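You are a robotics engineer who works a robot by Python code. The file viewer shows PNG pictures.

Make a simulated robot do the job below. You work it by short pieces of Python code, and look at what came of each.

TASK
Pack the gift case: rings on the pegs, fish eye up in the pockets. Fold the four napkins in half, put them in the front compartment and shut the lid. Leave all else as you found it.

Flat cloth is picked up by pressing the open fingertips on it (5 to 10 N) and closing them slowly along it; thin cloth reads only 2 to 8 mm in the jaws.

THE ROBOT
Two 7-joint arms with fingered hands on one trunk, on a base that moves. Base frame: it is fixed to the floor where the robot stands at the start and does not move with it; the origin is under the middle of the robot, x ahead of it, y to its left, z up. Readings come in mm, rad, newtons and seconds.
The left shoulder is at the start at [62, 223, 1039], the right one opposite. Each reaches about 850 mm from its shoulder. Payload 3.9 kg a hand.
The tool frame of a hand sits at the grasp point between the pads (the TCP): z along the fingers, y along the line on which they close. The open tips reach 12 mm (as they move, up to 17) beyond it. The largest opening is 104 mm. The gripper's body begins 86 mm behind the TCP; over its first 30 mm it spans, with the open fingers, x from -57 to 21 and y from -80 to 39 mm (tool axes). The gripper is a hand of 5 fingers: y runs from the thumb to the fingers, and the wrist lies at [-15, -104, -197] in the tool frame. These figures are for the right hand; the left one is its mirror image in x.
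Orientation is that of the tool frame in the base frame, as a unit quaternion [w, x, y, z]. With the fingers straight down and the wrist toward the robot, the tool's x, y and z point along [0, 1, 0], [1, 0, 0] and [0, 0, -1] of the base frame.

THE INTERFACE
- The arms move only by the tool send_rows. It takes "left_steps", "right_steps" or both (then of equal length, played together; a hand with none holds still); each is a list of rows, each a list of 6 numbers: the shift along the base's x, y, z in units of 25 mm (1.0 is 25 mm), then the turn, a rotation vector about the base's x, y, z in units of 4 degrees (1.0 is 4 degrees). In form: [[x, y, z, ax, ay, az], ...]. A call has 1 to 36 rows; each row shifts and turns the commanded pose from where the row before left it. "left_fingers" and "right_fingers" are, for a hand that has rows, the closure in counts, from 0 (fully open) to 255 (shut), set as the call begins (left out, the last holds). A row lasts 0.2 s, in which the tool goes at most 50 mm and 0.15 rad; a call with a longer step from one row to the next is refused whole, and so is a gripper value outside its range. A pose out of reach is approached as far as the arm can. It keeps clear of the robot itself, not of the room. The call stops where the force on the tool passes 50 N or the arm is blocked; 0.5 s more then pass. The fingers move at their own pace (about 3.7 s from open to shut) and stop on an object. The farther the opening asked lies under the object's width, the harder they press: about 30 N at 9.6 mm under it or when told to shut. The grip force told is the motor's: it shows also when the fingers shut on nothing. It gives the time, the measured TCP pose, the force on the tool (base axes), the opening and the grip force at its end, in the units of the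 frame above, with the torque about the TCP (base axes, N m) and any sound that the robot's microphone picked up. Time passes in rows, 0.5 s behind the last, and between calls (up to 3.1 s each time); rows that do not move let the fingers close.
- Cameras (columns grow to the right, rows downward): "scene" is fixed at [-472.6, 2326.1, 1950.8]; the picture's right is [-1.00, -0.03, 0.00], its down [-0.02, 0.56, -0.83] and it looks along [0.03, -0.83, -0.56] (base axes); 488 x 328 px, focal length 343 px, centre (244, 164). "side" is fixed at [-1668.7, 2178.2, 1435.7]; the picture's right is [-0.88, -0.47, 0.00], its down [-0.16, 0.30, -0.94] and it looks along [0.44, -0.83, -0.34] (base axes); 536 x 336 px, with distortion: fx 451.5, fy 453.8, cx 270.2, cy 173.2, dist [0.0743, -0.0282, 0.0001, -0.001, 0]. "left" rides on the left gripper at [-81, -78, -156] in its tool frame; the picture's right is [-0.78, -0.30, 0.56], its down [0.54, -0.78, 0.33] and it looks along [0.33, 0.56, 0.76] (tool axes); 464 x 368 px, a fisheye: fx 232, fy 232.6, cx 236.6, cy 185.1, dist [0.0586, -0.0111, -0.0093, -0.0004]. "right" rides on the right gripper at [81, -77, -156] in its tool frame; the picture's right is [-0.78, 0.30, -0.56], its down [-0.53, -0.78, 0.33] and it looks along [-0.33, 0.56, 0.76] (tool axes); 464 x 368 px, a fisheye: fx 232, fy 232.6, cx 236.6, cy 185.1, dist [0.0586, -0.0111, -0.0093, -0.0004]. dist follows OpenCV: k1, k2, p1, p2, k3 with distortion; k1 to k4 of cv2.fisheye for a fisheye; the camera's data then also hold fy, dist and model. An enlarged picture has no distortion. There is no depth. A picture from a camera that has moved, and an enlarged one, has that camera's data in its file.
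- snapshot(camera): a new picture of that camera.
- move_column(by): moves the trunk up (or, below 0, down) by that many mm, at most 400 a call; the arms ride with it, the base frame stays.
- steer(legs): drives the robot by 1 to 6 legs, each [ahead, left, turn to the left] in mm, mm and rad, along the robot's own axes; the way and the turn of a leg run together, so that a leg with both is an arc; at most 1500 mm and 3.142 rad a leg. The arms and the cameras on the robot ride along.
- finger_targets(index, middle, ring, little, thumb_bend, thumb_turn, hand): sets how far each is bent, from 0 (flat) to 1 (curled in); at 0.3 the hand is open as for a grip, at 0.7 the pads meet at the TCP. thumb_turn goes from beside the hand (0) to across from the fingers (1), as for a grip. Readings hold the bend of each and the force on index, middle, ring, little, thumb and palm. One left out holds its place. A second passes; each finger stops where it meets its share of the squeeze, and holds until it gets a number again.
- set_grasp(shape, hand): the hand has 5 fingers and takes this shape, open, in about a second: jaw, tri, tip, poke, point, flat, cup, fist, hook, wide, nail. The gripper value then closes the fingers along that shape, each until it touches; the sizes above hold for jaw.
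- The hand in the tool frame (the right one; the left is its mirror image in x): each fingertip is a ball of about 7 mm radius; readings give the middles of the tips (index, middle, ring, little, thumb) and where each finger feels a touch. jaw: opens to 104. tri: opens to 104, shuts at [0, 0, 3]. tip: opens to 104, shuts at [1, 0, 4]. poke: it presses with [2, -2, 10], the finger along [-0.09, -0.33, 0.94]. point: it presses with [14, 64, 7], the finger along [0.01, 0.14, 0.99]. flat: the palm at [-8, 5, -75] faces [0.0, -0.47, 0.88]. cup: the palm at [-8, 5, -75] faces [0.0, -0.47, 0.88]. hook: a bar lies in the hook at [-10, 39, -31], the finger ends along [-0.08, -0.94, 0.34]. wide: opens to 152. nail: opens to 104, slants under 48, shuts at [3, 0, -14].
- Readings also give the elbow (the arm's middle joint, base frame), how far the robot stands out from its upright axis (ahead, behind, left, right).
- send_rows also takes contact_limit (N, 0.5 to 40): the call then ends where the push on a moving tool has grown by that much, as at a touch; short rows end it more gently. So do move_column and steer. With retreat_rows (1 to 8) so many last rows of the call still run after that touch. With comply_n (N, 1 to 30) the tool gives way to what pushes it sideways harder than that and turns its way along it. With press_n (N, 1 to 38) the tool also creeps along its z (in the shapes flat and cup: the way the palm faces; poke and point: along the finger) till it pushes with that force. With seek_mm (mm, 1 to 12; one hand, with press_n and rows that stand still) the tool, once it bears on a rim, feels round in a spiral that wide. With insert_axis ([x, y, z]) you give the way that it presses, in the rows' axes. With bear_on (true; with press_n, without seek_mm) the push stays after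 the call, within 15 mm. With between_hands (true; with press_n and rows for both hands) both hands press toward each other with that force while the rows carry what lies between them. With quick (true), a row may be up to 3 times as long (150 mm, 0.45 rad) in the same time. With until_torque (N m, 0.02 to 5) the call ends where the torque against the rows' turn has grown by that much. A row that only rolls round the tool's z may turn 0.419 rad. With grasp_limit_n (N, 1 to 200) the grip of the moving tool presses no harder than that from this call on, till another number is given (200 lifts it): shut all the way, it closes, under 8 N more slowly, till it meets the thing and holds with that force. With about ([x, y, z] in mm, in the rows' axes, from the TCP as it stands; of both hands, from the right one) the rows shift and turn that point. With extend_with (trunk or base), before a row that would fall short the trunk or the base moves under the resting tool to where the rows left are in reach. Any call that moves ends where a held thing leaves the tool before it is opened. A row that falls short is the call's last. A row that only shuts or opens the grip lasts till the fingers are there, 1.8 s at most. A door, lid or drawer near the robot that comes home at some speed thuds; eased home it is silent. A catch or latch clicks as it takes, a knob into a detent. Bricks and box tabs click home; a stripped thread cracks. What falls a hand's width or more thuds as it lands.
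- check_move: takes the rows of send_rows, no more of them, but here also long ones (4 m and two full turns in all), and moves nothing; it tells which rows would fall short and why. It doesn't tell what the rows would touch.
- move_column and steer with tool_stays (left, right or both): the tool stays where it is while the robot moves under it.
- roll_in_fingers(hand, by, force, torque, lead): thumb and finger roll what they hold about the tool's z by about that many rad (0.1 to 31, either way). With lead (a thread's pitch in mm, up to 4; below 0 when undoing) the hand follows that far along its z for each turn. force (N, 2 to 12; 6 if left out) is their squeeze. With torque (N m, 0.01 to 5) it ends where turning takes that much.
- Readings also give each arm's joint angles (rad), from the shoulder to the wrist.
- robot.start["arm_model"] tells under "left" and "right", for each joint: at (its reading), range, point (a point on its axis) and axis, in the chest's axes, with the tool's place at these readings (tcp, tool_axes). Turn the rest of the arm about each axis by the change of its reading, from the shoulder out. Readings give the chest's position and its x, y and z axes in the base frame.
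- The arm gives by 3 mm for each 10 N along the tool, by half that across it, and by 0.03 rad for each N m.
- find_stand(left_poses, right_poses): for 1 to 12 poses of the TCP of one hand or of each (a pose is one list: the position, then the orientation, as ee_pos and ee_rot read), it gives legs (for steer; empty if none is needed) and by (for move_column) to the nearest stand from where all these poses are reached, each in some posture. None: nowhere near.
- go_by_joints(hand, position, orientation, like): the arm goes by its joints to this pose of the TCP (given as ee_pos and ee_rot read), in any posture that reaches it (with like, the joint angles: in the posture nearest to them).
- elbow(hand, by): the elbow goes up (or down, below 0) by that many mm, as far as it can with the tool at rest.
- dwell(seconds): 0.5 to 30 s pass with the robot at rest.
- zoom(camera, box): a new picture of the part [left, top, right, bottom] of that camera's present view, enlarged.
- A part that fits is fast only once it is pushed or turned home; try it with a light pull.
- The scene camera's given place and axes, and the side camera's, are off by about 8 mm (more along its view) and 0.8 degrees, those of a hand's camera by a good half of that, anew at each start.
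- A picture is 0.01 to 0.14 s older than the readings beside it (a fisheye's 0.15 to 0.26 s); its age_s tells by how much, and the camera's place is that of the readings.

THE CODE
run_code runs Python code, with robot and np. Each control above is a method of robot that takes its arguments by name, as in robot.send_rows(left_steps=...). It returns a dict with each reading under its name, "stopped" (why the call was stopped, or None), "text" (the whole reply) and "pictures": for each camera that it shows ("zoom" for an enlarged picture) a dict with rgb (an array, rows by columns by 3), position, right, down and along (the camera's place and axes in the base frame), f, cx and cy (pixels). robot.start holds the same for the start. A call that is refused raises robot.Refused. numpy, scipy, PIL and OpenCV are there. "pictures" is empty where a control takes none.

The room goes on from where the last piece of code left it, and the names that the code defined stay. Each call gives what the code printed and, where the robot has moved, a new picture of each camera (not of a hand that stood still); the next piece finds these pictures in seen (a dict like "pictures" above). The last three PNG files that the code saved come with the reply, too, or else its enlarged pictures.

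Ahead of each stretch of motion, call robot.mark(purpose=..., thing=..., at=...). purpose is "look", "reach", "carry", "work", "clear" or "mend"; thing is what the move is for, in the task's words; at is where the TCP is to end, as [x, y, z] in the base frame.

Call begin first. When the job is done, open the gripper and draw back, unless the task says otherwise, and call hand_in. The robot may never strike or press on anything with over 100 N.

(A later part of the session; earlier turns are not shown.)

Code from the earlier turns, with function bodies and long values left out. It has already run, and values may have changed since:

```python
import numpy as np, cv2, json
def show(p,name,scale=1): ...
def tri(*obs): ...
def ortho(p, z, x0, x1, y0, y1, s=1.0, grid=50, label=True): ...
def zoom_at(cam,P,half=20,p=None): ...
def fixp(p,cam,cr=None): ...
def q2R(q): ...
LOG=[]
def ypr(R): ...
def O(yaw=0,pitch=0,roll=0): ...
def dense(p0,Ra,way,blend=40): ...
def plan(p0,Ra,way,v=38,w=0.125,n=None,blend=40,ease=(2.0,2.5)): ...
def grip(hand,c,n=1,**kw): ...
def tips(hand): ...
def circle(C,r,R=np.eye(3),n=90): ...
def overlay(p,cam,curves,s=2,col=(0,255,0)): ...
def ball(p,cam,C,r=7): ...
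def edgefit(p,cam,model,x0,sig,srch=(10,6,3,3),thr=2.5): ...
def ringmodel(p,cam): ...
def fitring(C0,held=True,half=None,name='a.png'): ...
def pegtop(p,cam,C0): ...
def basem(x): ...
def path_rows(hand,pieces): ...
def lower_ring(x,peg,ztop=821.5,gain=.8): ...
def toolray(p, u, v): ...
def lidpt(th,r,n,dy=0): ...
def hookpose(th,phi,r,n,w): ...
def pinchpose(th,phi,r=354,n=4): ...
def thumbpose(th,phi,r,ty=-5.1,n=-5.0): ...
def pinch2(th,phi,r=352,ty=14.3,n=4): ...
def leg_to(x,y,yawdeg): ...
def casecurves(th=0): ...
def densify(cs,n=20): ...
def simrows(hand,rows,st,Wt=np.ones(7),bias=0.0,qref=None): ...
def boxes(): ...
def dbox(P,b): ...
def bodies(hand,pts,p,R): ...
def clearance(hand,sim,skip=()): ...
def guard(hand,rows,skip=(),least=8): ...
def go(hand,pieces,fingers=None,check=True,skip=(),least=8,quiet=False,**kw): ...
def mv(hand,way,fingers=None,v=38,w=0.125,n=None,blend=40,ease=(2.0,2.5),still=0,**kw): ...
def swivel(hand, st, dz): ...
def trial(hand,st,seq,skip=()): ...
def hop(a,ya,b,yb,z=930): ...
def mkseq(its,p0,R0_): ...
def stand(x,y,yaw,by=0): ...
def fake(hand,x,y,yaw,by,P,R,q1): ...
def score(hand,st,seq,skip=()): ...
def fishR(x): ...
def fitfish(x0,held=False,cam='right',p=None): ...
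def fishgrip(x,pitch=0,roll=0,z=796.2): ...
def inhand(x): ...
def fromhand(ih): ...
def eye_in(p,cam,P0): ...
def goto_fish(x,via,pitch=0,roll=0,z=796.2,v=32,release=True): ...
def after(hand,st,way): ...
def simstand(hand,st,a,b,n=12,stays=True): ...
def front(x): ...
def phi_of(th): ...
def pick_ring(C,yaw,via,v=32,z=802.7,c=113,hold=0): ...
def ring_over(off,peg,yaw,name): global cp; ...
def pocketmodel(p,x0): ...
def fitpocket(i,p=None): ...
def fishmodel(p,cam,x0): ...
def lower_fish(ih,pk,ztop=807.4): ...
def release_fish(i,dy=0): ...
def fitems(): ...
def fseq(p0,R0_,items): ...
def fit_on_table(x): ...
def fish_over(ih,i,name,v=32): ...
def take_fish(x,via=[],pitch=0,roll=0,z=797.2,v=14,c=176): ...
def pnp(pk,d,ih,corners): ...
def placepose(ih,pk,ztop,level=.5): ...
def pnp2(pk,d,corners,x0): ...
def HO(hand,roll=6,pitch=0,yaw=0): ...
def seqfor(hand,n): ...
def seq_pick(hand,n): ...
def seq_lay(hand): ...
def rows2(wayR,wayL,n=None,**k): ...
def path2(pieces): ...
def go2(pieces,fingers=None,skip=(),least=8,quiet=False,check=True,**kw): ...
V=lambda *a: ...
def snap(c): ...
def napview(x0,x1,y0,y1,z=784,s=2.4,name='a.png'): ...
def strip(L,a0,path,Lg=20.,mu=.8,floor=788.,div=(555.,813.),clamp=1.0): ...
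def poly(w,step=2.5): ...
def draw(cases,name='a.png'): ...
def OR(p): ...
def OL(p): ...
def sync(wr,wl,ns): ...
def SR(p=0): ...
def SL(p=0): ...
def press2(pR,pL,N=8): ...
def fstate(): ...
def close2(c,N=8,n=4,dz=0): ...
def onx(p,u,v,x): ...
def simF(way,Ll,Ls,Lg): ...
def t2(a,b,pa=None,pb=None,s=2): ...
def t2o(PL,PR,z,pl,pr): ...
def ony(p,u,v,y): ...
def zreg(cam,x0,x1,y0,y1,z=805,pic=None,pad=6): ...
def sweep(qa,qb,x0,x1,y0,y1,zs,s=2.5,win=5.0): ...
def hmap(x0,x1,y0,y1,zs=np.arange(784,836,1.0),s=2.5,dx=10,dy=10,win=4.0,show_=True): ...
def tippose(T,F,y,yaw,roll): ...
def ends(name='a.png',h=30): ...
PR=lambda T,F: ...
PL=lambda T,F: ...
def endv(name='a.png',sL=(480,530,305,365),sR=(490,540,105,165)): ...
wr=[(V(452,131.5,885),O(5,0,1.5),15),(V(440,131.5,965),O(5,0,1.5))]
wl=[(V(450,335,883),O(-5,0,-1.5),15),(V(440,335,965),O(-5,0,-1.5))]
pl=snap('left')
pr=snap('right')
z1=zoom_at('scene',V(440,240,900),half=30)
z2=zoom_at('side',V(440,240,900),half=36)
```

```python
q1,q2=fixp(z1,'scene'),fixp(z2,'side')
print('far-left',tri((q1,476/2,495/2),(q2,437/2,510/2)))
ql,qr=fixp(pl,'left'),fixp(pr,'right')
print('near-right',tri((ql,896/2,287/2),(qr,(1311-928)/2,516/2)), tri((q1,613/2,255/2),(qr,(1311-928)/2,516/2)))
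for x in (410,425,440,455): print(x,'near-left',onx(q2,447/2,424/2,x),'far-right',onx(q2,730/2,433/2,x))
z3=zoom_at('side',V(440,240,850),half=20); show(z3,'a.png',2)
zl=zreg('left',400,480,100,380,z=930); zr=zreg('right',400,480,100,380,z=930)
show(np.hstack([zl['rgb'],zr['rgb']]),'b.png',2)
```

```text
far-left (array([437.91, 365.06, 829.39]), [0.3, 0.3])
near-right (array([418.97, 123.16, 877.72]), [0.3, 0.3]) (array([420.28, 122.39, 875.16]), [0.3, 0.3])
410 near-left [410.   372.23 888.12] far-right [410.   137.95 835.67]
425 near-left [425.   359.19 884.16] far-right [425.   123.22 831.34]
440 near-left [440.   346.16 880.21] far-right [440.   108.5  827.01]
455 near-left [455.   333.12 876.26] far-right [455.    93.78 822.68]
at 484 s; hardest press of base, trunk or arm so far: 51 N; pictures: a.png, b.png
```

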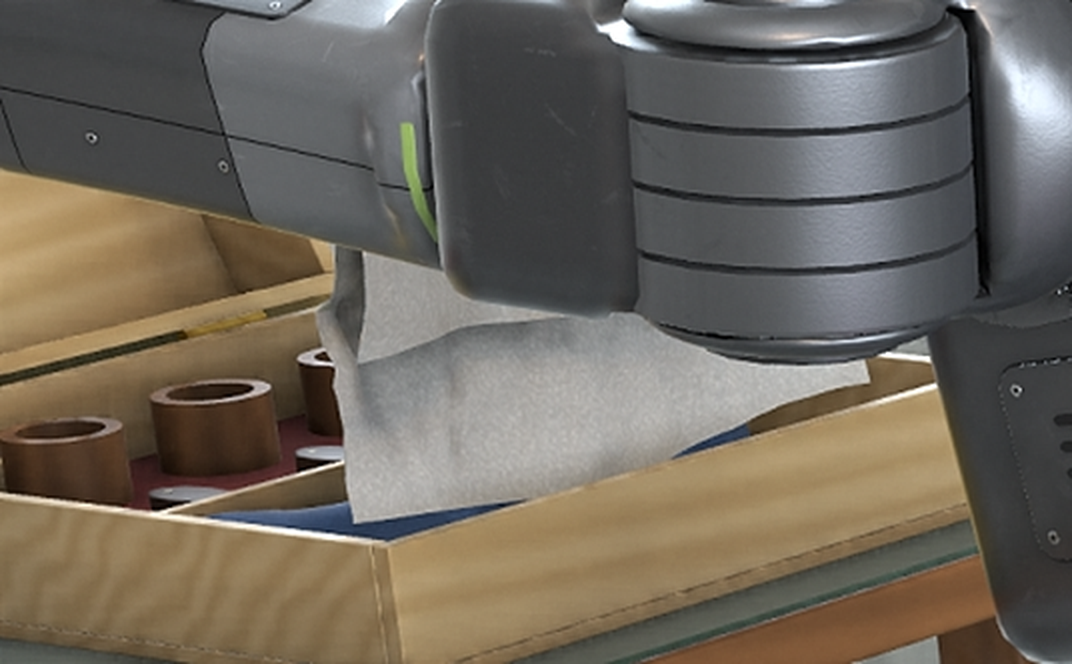

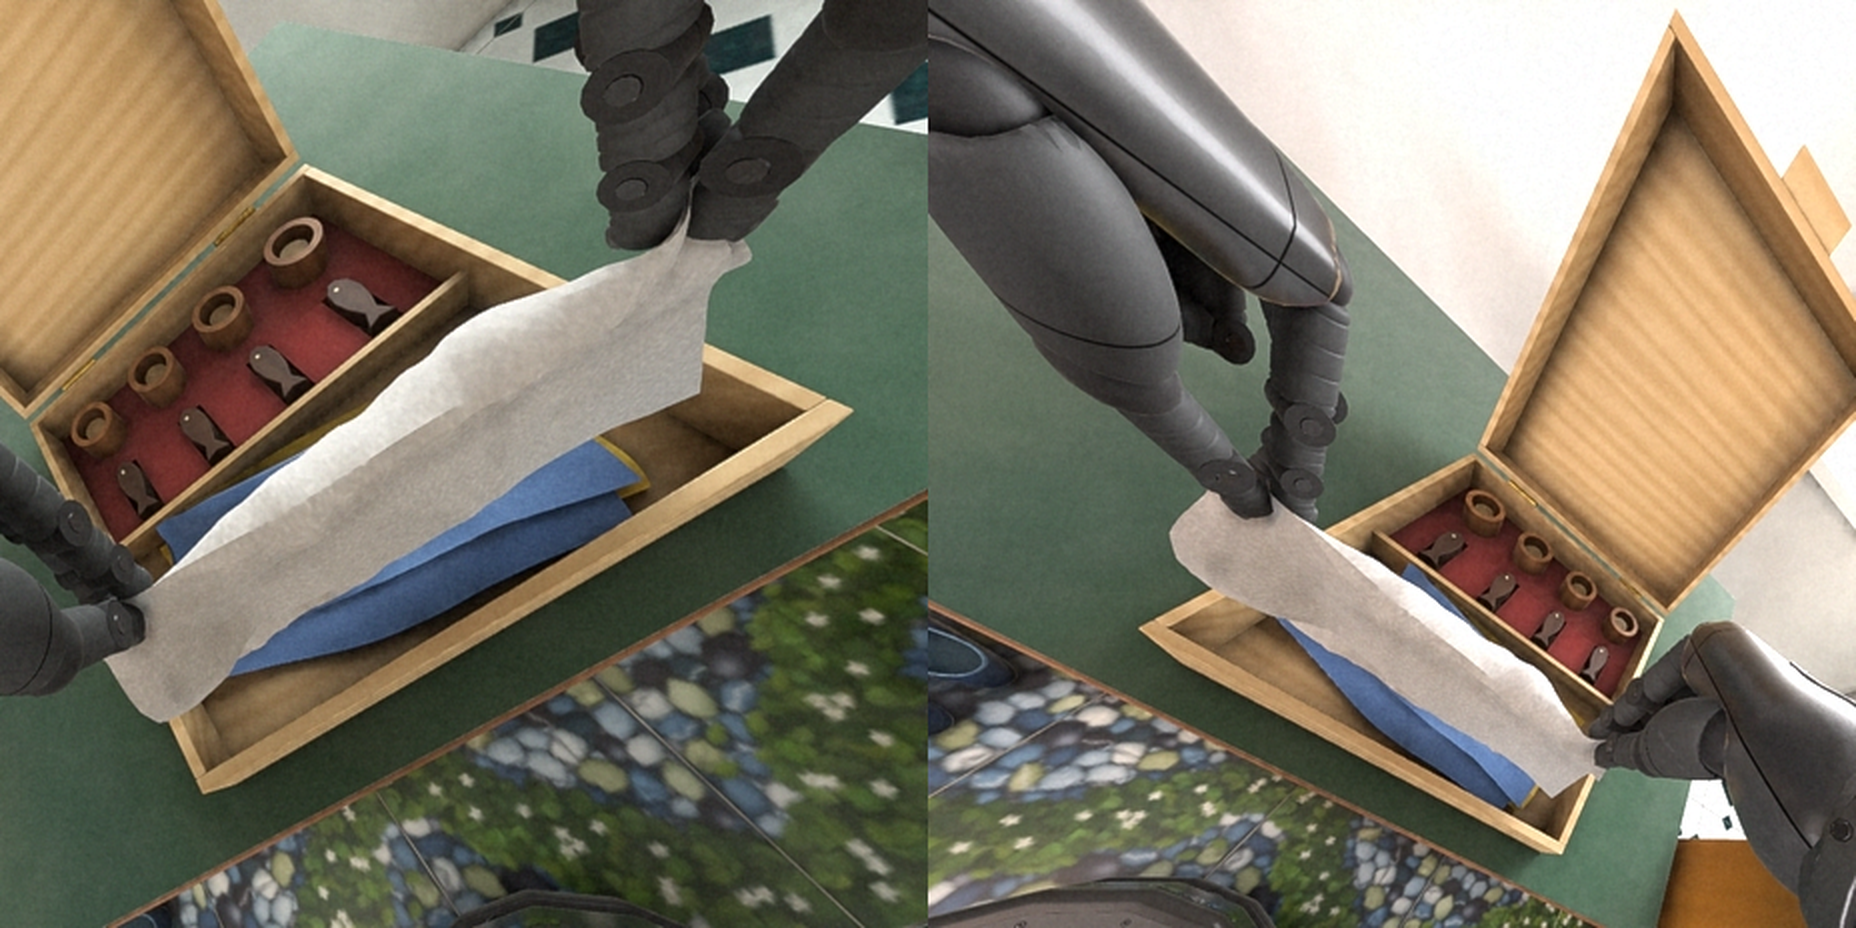

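```python
for m,kw,r_ in LOG[-22:]:
    if 'right_ee_pos' in r_: print(m,r_['t'],np.round(r_['right_ee_pos']),np.round(r_['left_ee_pos']),len(kw.get('right_steps',[])),kw.get('right_fingers'),np.round(ypr(q2R(r_['right_ee_rot']))))
r6=hmap(395,480,130,340,zs=np.arange(880,975,1.0),dx=6,dy=15,win=2.5,s=3)
```

```text
send_rows 430.0 [504. 747. 793.] [494. 948. 791.] 2 176 [5. 0. 1.]
send_rows 432.8 [504. 747. 792.] [494. 948. 792.] 2 None [5. 0. 2.]
send_rows 436.4 [504. 747. 790.] [496. 947. 789.] 4 255 [5. 0. 2.]
send_rows 437.6 [503. 747. 808.] [494. 949. 808.] 5 None [5. 0. 1.]
send_rows 440.7 [496. 749. 802.] [496. 949. 802.] 12 72 [ 5. -0.  1.]
send_rows 442.5 [497. 750. 792.] [497. 948. 791.] 6 None [5. 0. 2.]
send_rows 444.8 [498. 749. 792.] [499. 948. 790.] 5 172 [5. 0. 2.]
send_rows 445.8 [497. 749. 792.] [498. 948. 791.] 3 None [5. 0. 2.]
send_rows 447.2 [496. 749. 792.] [497. 948. 791.] 3 255 [5. 0. 2.]
send_rows 450.1 [504. 720. 954.] [505. 921. 953.] 11 None [ 5. -0.  1.]
send_rows 453.4 [ 470.  600. 1004.] [468. 796. 965.] 7 None [5. 0. 2.]
steer 456.0 [ 436.  291. 1004.] [434. 487. 965.] 0 None [5. 0. 2.]
send_rows 461.3 [461. 128. 914.] [434. 323. 872.] 21 None [ 5. -0.  2.]
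send_rows 465.7 [492. 129. 821.] [482. 328. 818.] 15 None [  5. -10.   5.]
send_rows 468.4 [492. 131. 846.] [483. 328. 844.] 8 198 [ 5. -2.  4.]
send_rows 470.1 [527. 129. 825.] [483. 328. 844.] 8 None [ 5. 10.  2.]
send_rows 472.9 [522. 132. 822.] [500. 336. 805.] 9 189 [ 5. -8.  1.]
send_rows 474.8 [515. 131. 812.] [501. 335. 805.] 8 None [5. 5. 1.]
send_rows 477.1 [503. 132. 811.] [490. 335. 807.] 8 None [  5. -11.   2.]
send_rows 479.2 [488. 132. 814.] [480. 335. 810.] 8 255 [5. 9. 1.]
send_rows 480.9 [470. 131. 852.] [465. 336. 849.] 6 None [ 5. -0.  1.]
send_rows 482.9 [440. 131. 965.] [440. 334. 965.] 7 None [ 5. -0.  2.]
  x\y  335   320   305   290   275   260   245   230   215   200   185   170   155   140 
  475  880?  899?  885?  954   880   906   971   908   968   964?  958   954   880?  893?
  469  881?  880?  950   954   893   920   916   918   889   920?  960   958   893?  892?
  463  881?  907?  954   955   894   928   927   929   895   933   934   960   905?  895?
  457  890?  910?  956   956   912   912   938   939   907   944   944   961   922?  899?
  451  896?  912?  958   956   954   924   947   948   954   956   952   962   954?  915?
  445  893?  898?  958   961   957   937   938   937   929   964   962   963   959   882?
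  439  885?  955   959   964   967   945   950   944   944   926   973   963   963   886?
  433  908?  959   960   968   970   970   960   961   953   933   974   964   964   885?
  427  918?  961   960   971   974   967   968   964   964?  968   880   880   965   898?
  421  884   962   963   945?  881   888   929?  965?  880?  880   961?  881   966   883 
  415  892   963   966?  954?  886   884   880   880   880   881   972?  922?  966   897 
  409  958   963   880?  953?  894?  906   890   882   884   885   897?  934   967   964 
  403  949?  887   891   952?  917?  932   921   908   905   897   968?  948   927?  939 
  397  912?  895?  918   903?  973?  880   956   963   934   905?  974   951?  956?  886
at 484 s; hardest press of base, trunk or arm so far: 51 N; pictures: 1072_zoom.png, 1074_zoom.png
```

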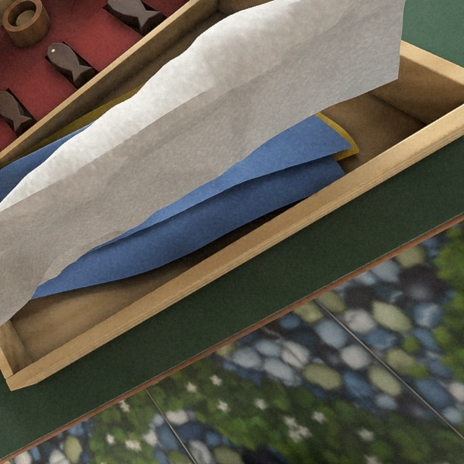

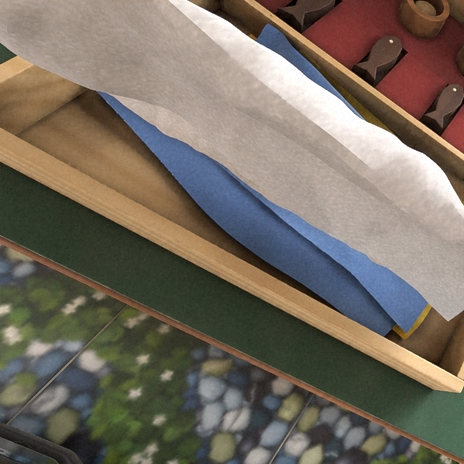

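```python
RRh,RLh=O(5,0,1.5),O(-5,0,-1.5)
robot.mark(purpose='carry',thing='white napkin (lay it back, folded in half)',at=[500,131,819])
W=[(416,948),(427,931),(452,909)]
wr=[(V(x+2,132,z),RRh,8) for x,z in W]; wl=[(V(x-2,334.5,z-7),RLh,8) for x,z in W]
try: r=go2([(wr,wl,dict(n=11,ease=(1.5,2)))],least=5)
except RuntimeError as ex: print(ex)
def both(name='a.png',reg=(390,520,100,385),z=830):
    global zl,zr
    zl=zreg('left',*reg,z=z); zr=zreg('right',*reg,z=z); show(np.hstack([zl['rgb'],zr['rgb']]),name,2)
pl=snap('left'); pr=snap('right'); show(np.hstack([pl['rgb'],pr['rgb']]),'a.png',2)
z2=zoom_at('side',V(440,240,850),half=22); show(z2,'b.png',2)
```

```text
clear: [(109, 'fore', 'post', 10), (136, 'palm', 'case', 10), (145, 'elbow', 'post', 0)] elbow-> [155. -95. 988.]
  clear: [(129, 'palm', 'case', 10), (176, 'wrist', 'case', 10), (180, 'palm', 'table', 10)] elbow-> [ 276.  651. 1034.]
  cam gap 63 rows 11
t=486.7 stop=None base=[-116.5, 379.2, -0.003]
  right p=[453.7, 132.2, 908.6] ypr=[ 4.94 -0.01  1.54] F=[-0.1, 0.7, 0.3] open=0.0 grip=12.2 ff=[0.1, 0.1, 0.1, 0.0, 0.0, 0.0] elbow=[151.0, -94.0, 991.0] q=[1.48, 0.93, -0.98, 1.85, 1.09, -1.47, 0.72]
  left p=[450.5, 335.2, 902.1] ypr=[-4.94 -0.01 -1.7 ] F=[0.3, -0.1, 0.0] open=0.0 grip=11.6 ff=[0.1, 0.0, 0.0, 0.1, 0.0, 0.1] elbow=[273.0, 653.0, 1032.0] q=[1.73, 0.21, -1.34, 1.6, 0.93, -1.57, 1.24]
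  extra {"left joints allow a turn about the tool's z of": [2.269, -1.571], "right joints allow a turn about the tool's z of": [2.793, -2.269], 'hardest press of base, trunk or arm so far': '51 N', 'stops so far': 1}
at 487 s; hardest press of base, trunk or arm so far: 51 N; pictures: scene, right, left, side, a.png, b.png
```

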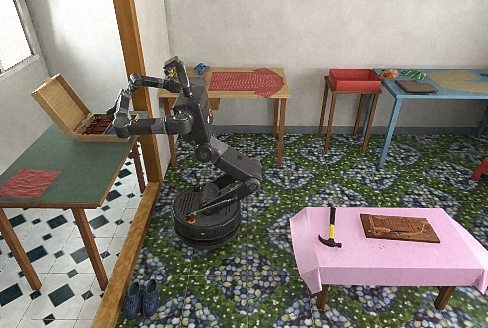

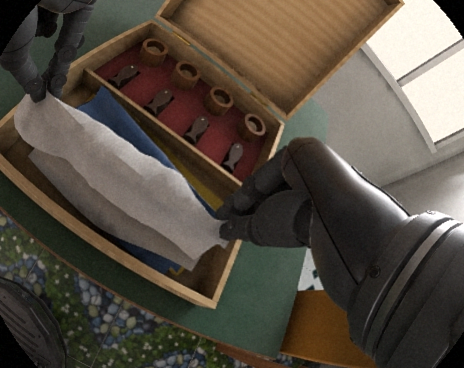

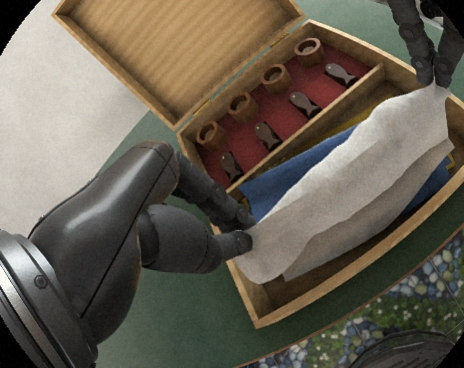

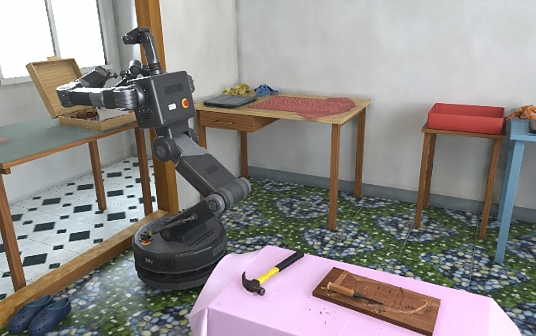

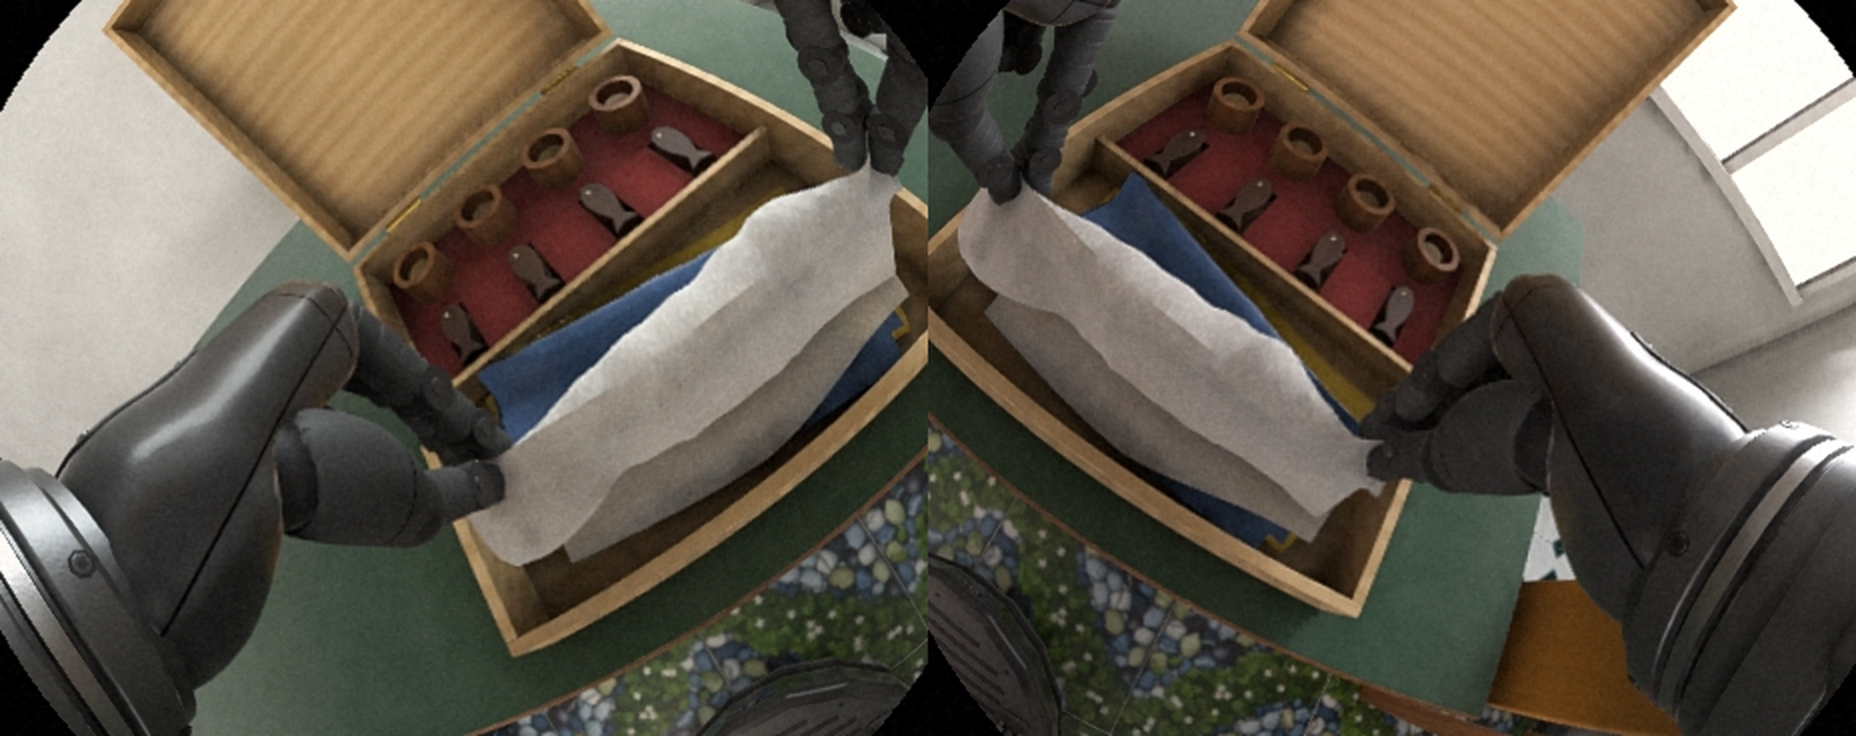

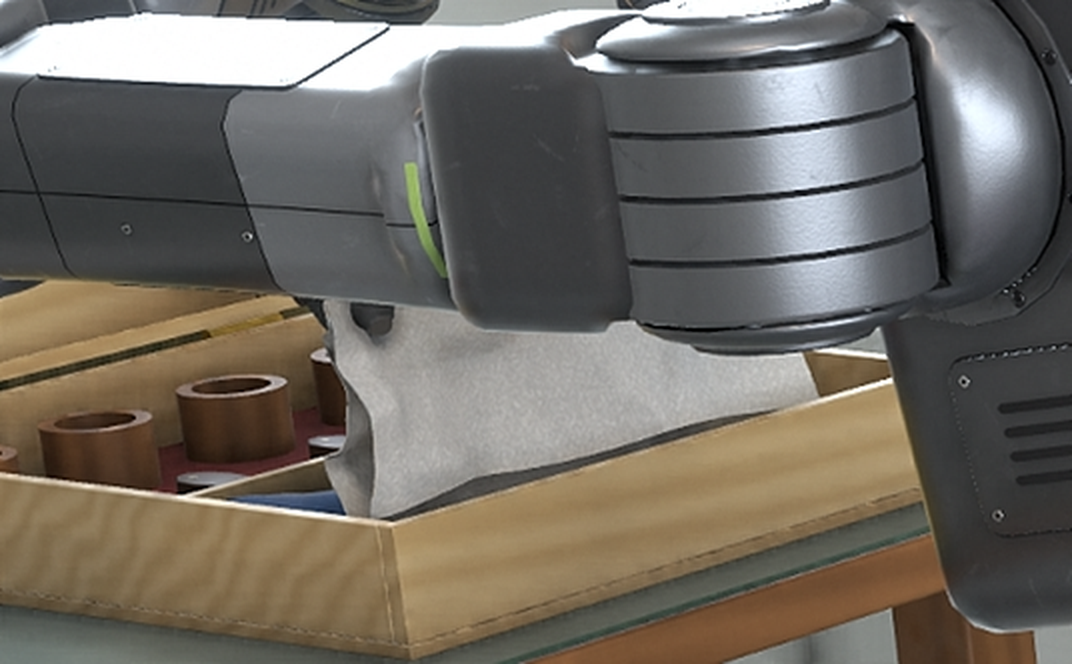

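```python
ql,qr=fixp(pl,'left'),fixp(pr,'right')
T2=lambda a,b: tri((ql,a[0]/2,a[1]/2),(qr,(b[0]-928)/2,b[1]/2))
print('far-left',T2((572,562),(984,310)));print('far-right',T2((908,293),(1311,543)));print('near-right',T2((896,275),(1320,516)))
def edge3(ptsL,ptsR):
    # match two pictures of one curve: for each point on the left curve the nearest ray of the right curve
    R_=poly(np.array(ptsR,float),1.0); out=[]
    for a in ptsL:
        c_=[T2(a,b) for b in R_]; k=int(np.argmin([c[1][0] for c in c_])); out.append(c_[k][0])
    return np.array(out).round()
q2=fixp(z2,'side')
for x in (420,430,440): print('near-left',onx(q2,372/2,520/2,x),'near mid',onx(q2,560/2,458/2,x),'near-right',onx(q2,815/2,398/2,x))
r6=hmap(395,470,110,370,zs=np.arange(784,900,1.0),dx=6,dy=18,win=2.5,s=3)
show(np.hstack([r6[0]['rgb'],r6[1]['rgb']]),'a.png',2)
```

```text
far-left (array([421.93, 356.69, 785.68]), [0.0, 0.0])
far-right (array([425.56, 108.45, 796.58]), [0.8, 0.8])
near-right (array([434.63, 118.93, 819.07]), [1.5, 1.5])
near-left [420.   371.42 825.63] near mid [420.   275.28 829.69] near-right [420.   136.99 825.84]
near-left [430.   362.77 822.7 ] near mid [430.   266.17 826.79] near-right [430.   127.22 822.92]
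near-left [440.   354.12 819.78] near mid [440.   257.06 823.89] near-right [440.   117.45 820.  ]
  x\y  365   347   329   311   293   275   257   239   221   203   185   167   149   131   113 
  465  838?  805?  874   883?  884   888   895   887   895   899   896?  871?  899?  883?  784?
  459  828?  821   883   890   894   895   895   899   898   823?  862?  814?  851?  899   832?
  453  863?  803?  888   896   899   898   883   892   892?  840?  791?  784   811?  899   784?
  447  853   809?  890   896   803   793   894   784   882?  784   862?  794   789   899   790?
  441  874?  882   889   816   819   809   798   798   801   800   813   802   800   899   877?
  435  792   870   861   822   826   826   817   817   815   817   818   821   830   827   873 
  429  808   816   821   824   789   850   793   840   833   799   801   800   836   784   785 
  423  842   827   784   786   786   789   792   861   851   798   798?  867   792   795   899 
  417  856   796   789   784   785   787   789   873   796   795   793   794   795   895   789 
  411  868   799?  826   830   830   795   791   787   797   792   784   794?  787?  791   790 
  405  869   887?  825?  854   867   832   822   818   809?  807   809   822   800   828?  811 
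  399  866   892?  821?  809   887   844   868   824   815   827   826   824   823   822   822
at 487 s; hardest press of base, trunk or arm so far: 51 N; pictures: a.png
```

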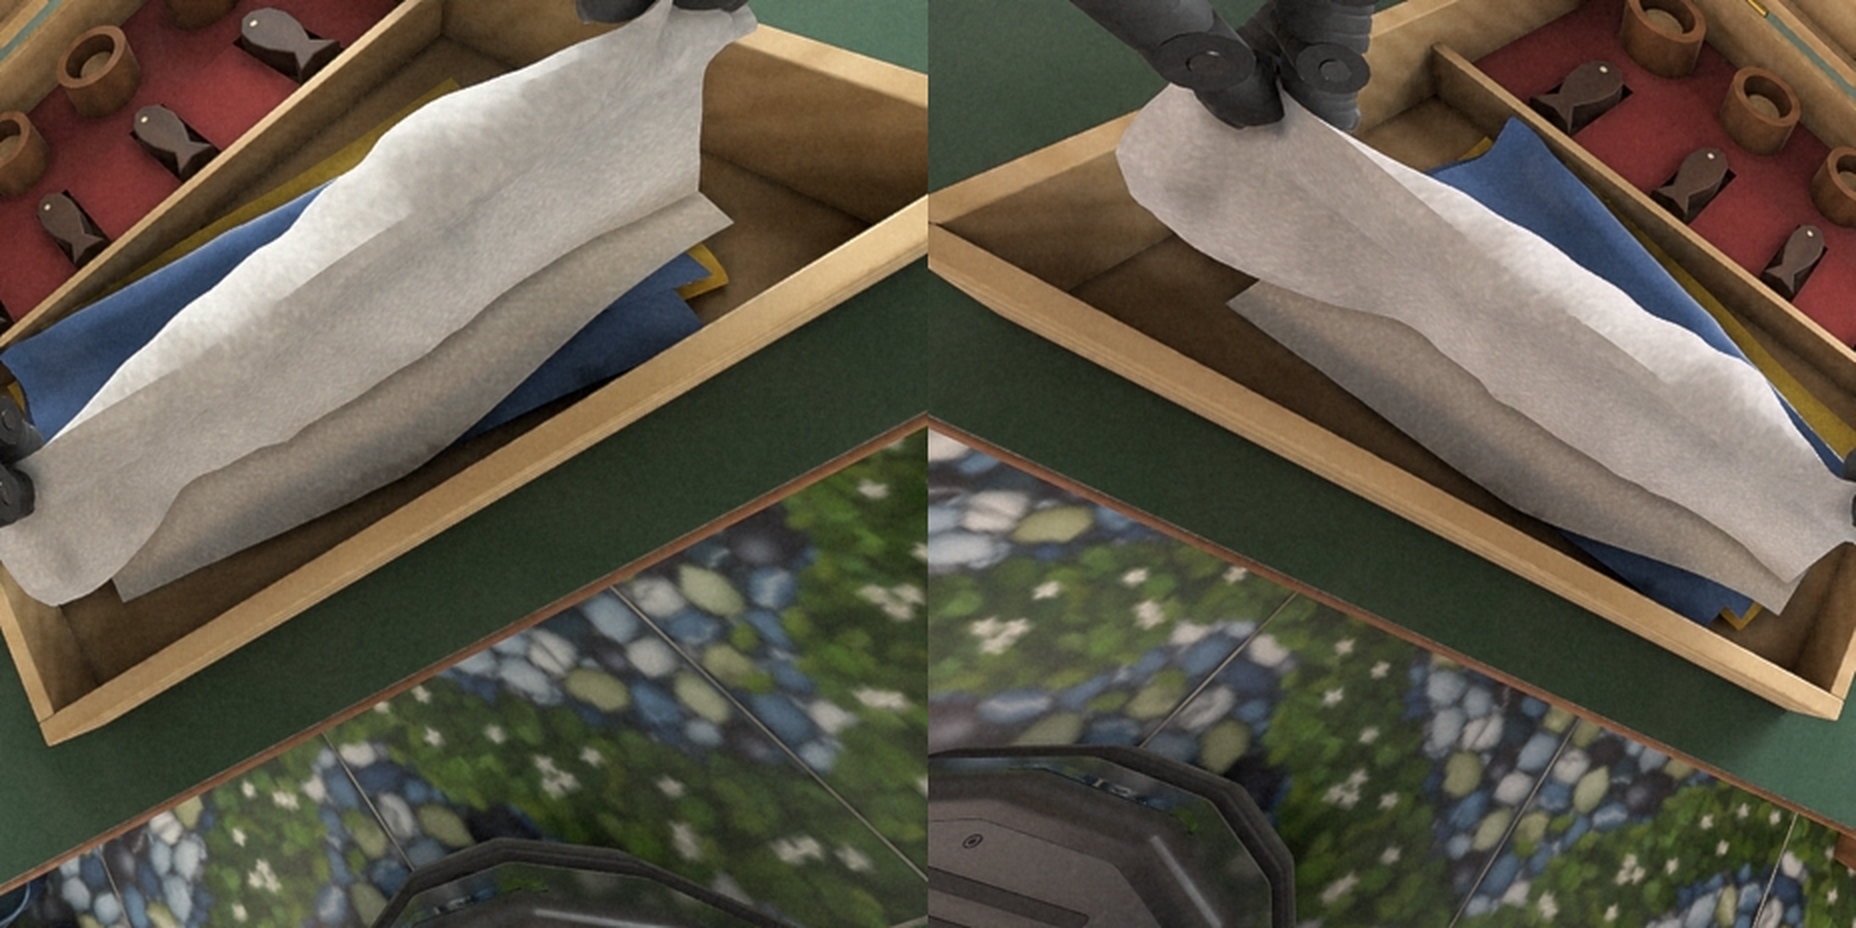

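```python
WR=[(431,894),(440,880),(480,841),(504,821)]; WL=[(423,880),(432,865),(470,829),(492,814)]
wr=[(V(x,131,z),RRh,6) for x,z in WR]; wl=[(V(x,334,z),RLh,6) for x,z in WL]
pcs=[(wr[:2],wl[:2],dict(n=6,ease=(1.5,0))),(wr[2:],wl[2:],dict(n=9,ease=(0,2.5)))]
try: r=go2(pcs,least=5)
except RuntimeError as ex: print(ex)
pl=snap('left'); pr=snap('right'); show(np.hstack([pl['rgb'],pr['rgb']]),'a.png',2)
def top(name='b.png',z=803):
    ql,qr=fixp(snap('left'),'left'),fixp(snap('right'),'right')
    show(np.hstack([ortho(q,z,370,580,70,400,s=2.8,grid=25) for q in(ql,qr)]),name)
top()
```

```text
clear: [(48, 'palm', 'case', 14), (94, 'fore', 'post', 14), (95, 'wrist', 'case', 14)] elbow-> [165. -77. 955.]
  clear: [(41, 'palm', 'case', 14), (88, 'wrist', 'case', 14), (92, 'palm', 'table', 14)] elbow-> [273. 642. 989.]
  cam gap 65 rows 15
t=490.5 stop=None base=[-116.5, 379.2, -0.003]
  right p=[504.2, 130.9, 821.1] ypr=[ 4.78 -0.02  1.54] F=[-0.2, 0.8, 0.4] open=0.0 grip=11.9 ff=[0.0, 0.1, 0.0, 0.0, 0.0, 0.1] elbow=[163.0, -74.0, 954.0] q=[1.35, 0.84, -1.03, 1.66, 0.95, -1.27, 0.65]
  left p=[491.1, 333.4, 813.4] ypr=[-5.11 -0.01 -1.7 ] F=[-0.2, -0.1, 0.1] open=0.0 grip=11.9 ff=[0.0, 0.0, 0.0, 0.1, 0.0, 0.0] elbow=[271.0, 644.0, 988.0] q=[1.6, 0.18, -1.43, 1.44, 0.81, -1.38, 1.2]
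  extra {"left joints allow a turn about the tool's z of": [1.92, -1.396], "right joints allow a turn about the tool's z of": [2.443, -1.92], 'hardest press of base, trunk or arm so far': '51 N', 'stops so far': 1}
at 491 s; hardest press of base, trunk or arm so far: 51 N; pictures: scene, right, left, side, a.png, b.png
```

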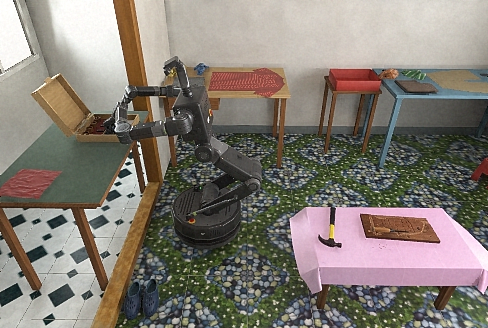

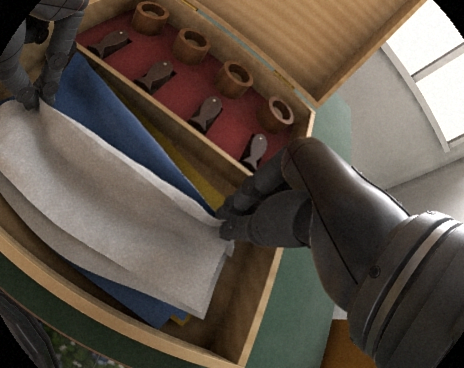

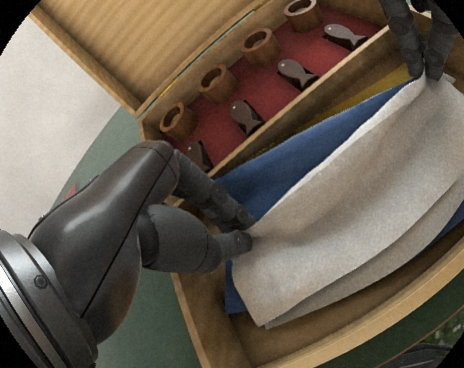

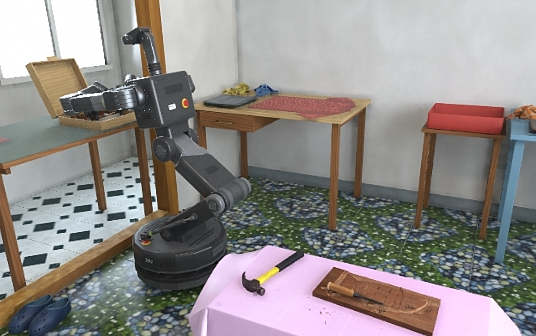

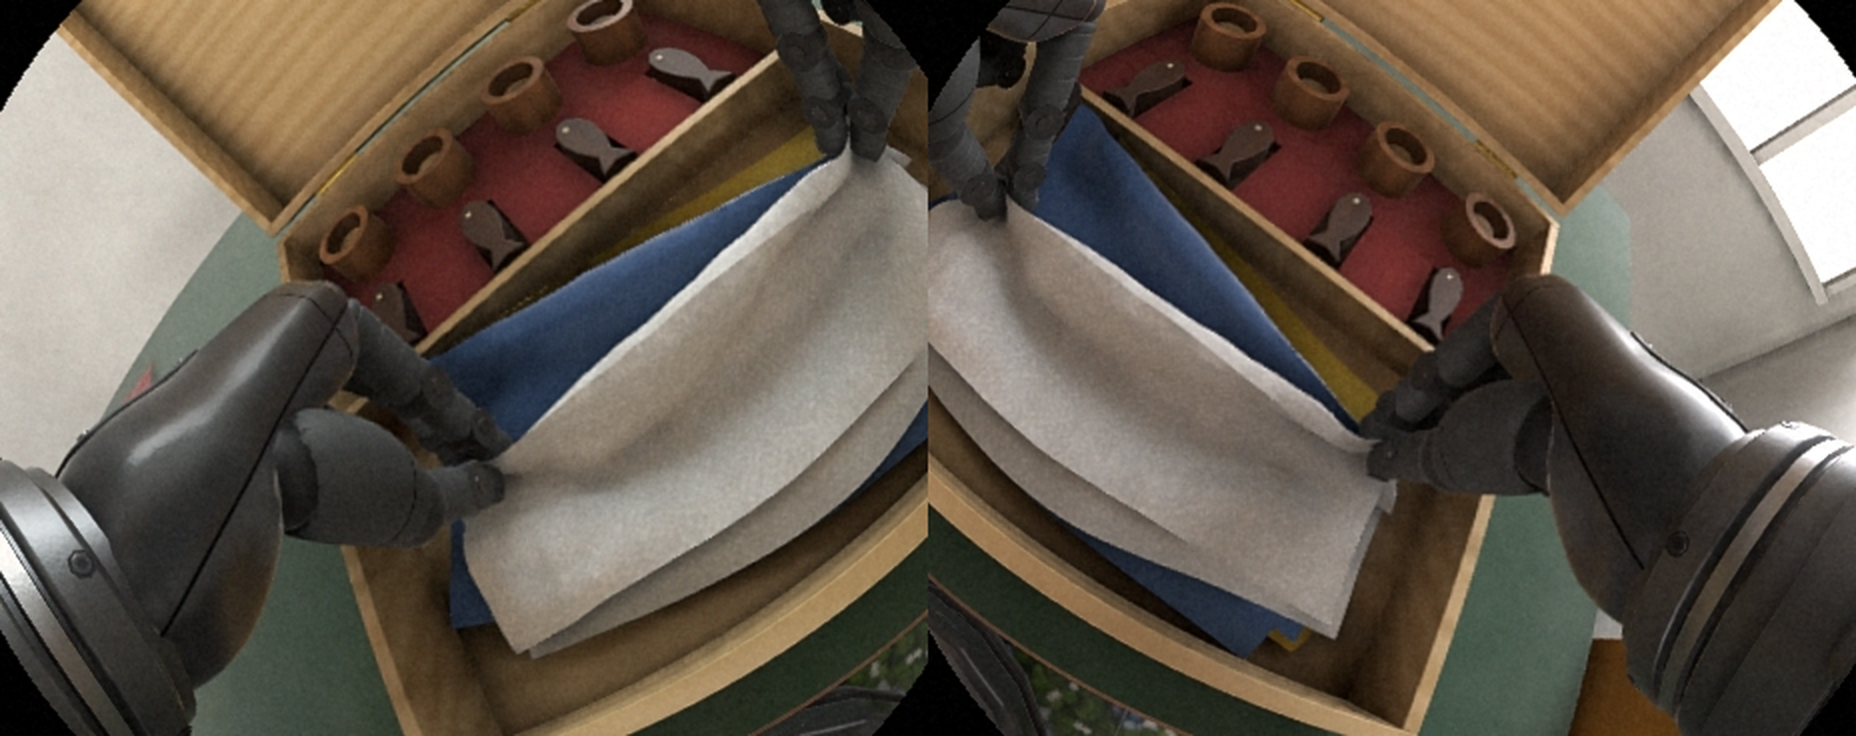

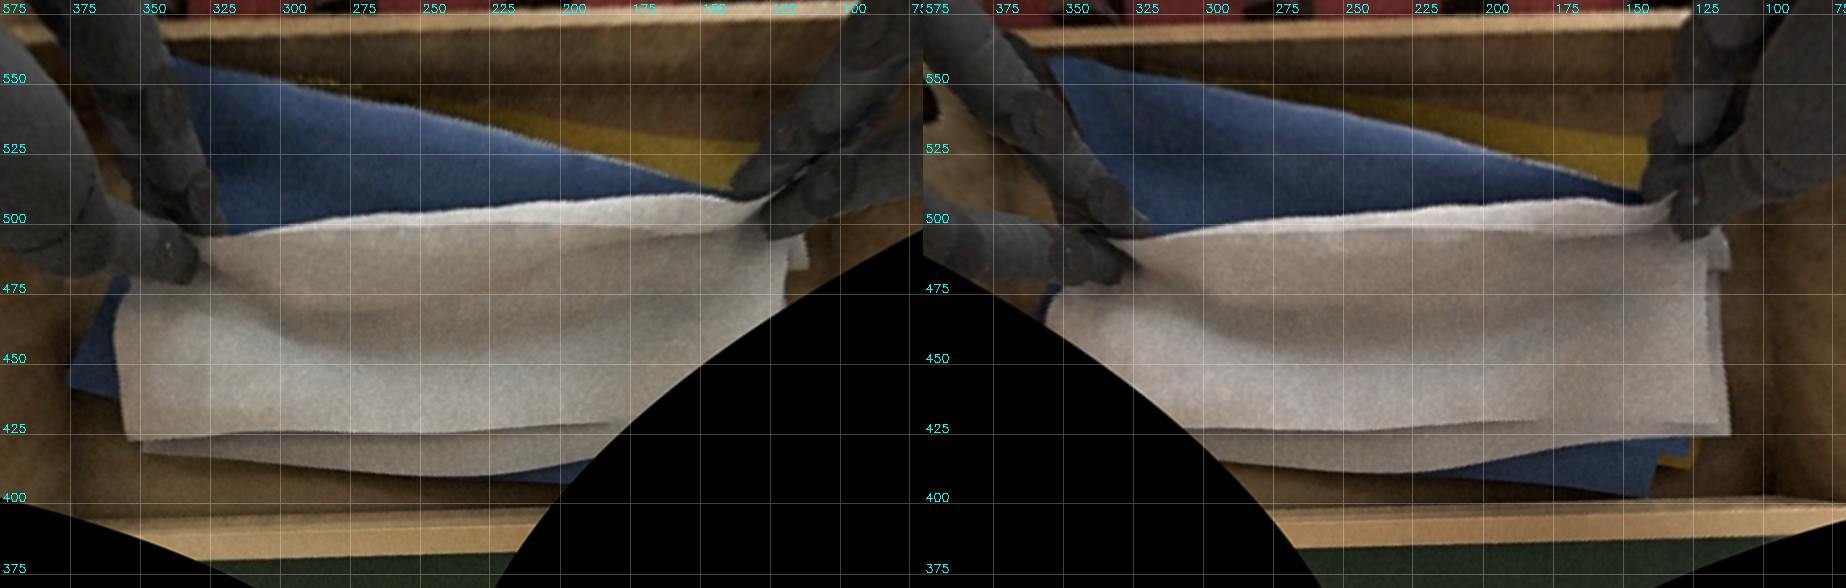

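```python
r6=hmap(440,545,230,330,zs=np.arange(784,850,1.0),dx=5,dy=12,win=2.0,s=4)
r7=hmap(440,545,135,235,zs=np.arange(784,850,1.0),dx=5,dy=12,win=2.0,s=4)
e=endv(sL=(455,525,305,370),sR=(465,535,100,165))
z1=zoom_at('scene',V(490,260,815),half=14); z2=zoom_at('side',V(490,240,820),half=18)
show(z1,'b.png',2); show(z2,'c.png',2)
```

```text
x\y  325   313   301   289   277   265   253   241 
  540  833?  848   822   808?  807   805   804   802 
  535  789?  787?  798?  804?  810?  806?  807?  804 
  530  789?  784?  785?  814?  827   828?  794?  804?
  525  847   784?  845?  789?  831?  829   831   796?
  520  794?  784   806?  786?  833   823?  833   833 
  515  784?  784?  784?  784?  788?  789?  835?  836 
  510  840?  784   784   790   786   813?  786?  789 
  505  784   788   793   796   796   796?  801   799 
  500  791   796   802   805   806   808   810   811 
  495  807   806   810   813   816   817   817   818 
  490  809   812   820   820   822   824   822   823 
  485  792?  821   827   830   834   829   829   833 
  480  793   792   837   839   844   836   811?  839 
  475  793   792   792?  849   803?  801?  790   789 
  470  796   794   790   788?  788   787   787   788 
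  465  798   796   790   788   788   787   787   787 
  460  800   798   794   790?  788   788?  788   787 
  455  801?  801?  798?  794?  790?  789   789   791?
  450  802?  819?  801   796   793?  791?  792?  793?
  445  801?  802   802   801   796?  794?  816?  795?
  x\y  230   218   206   194   182   170   158   146 
  540  836   837   837?  837?  833   787   788   787 
  535  805   802   799?  833?  784?  784?  786?  787 
  530  808   804   804   800?  800?  786?  785?  816?
  525  811?  808?  806   805   805?  788?  788   823?
  520  795?  804?  804   807   807   806   792?  824?
  515  837   784   801?  810?  796?  808   808?  822?
  510  841   794   842?  802?  804?  809   809   813 
  505  805?  804   844   813   813   814   841?  841 
  500  817   812   818   817   824   822   798   817 
  495  820   821   824   828   828   826   825   823 
  490  825   825   822   834   834   821   801   802 
  485  834   841   841   842   841   826   798   801 
  480  848   849   849   849   793   795   797?  799 
  475  792?  790   791   791   792   794   796?  799 
  470  789   789   790   791   792   795   799   799 
  465  788   790   790?  791   793?  798   800?  800 
  460  789?  790   791   794?  846?  800   801   800 
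  455  826?  839?  834?  812?  799?  801   801   799 
  450  847?  839?  796?  799   801?  801   800?  798?
  445  847?  799?  800?  784?  802?  801?  799?  798
at 491 s; hardest press of base, trunk or arm so far: 51 N; pictures: a.png, b.png, c.png
```

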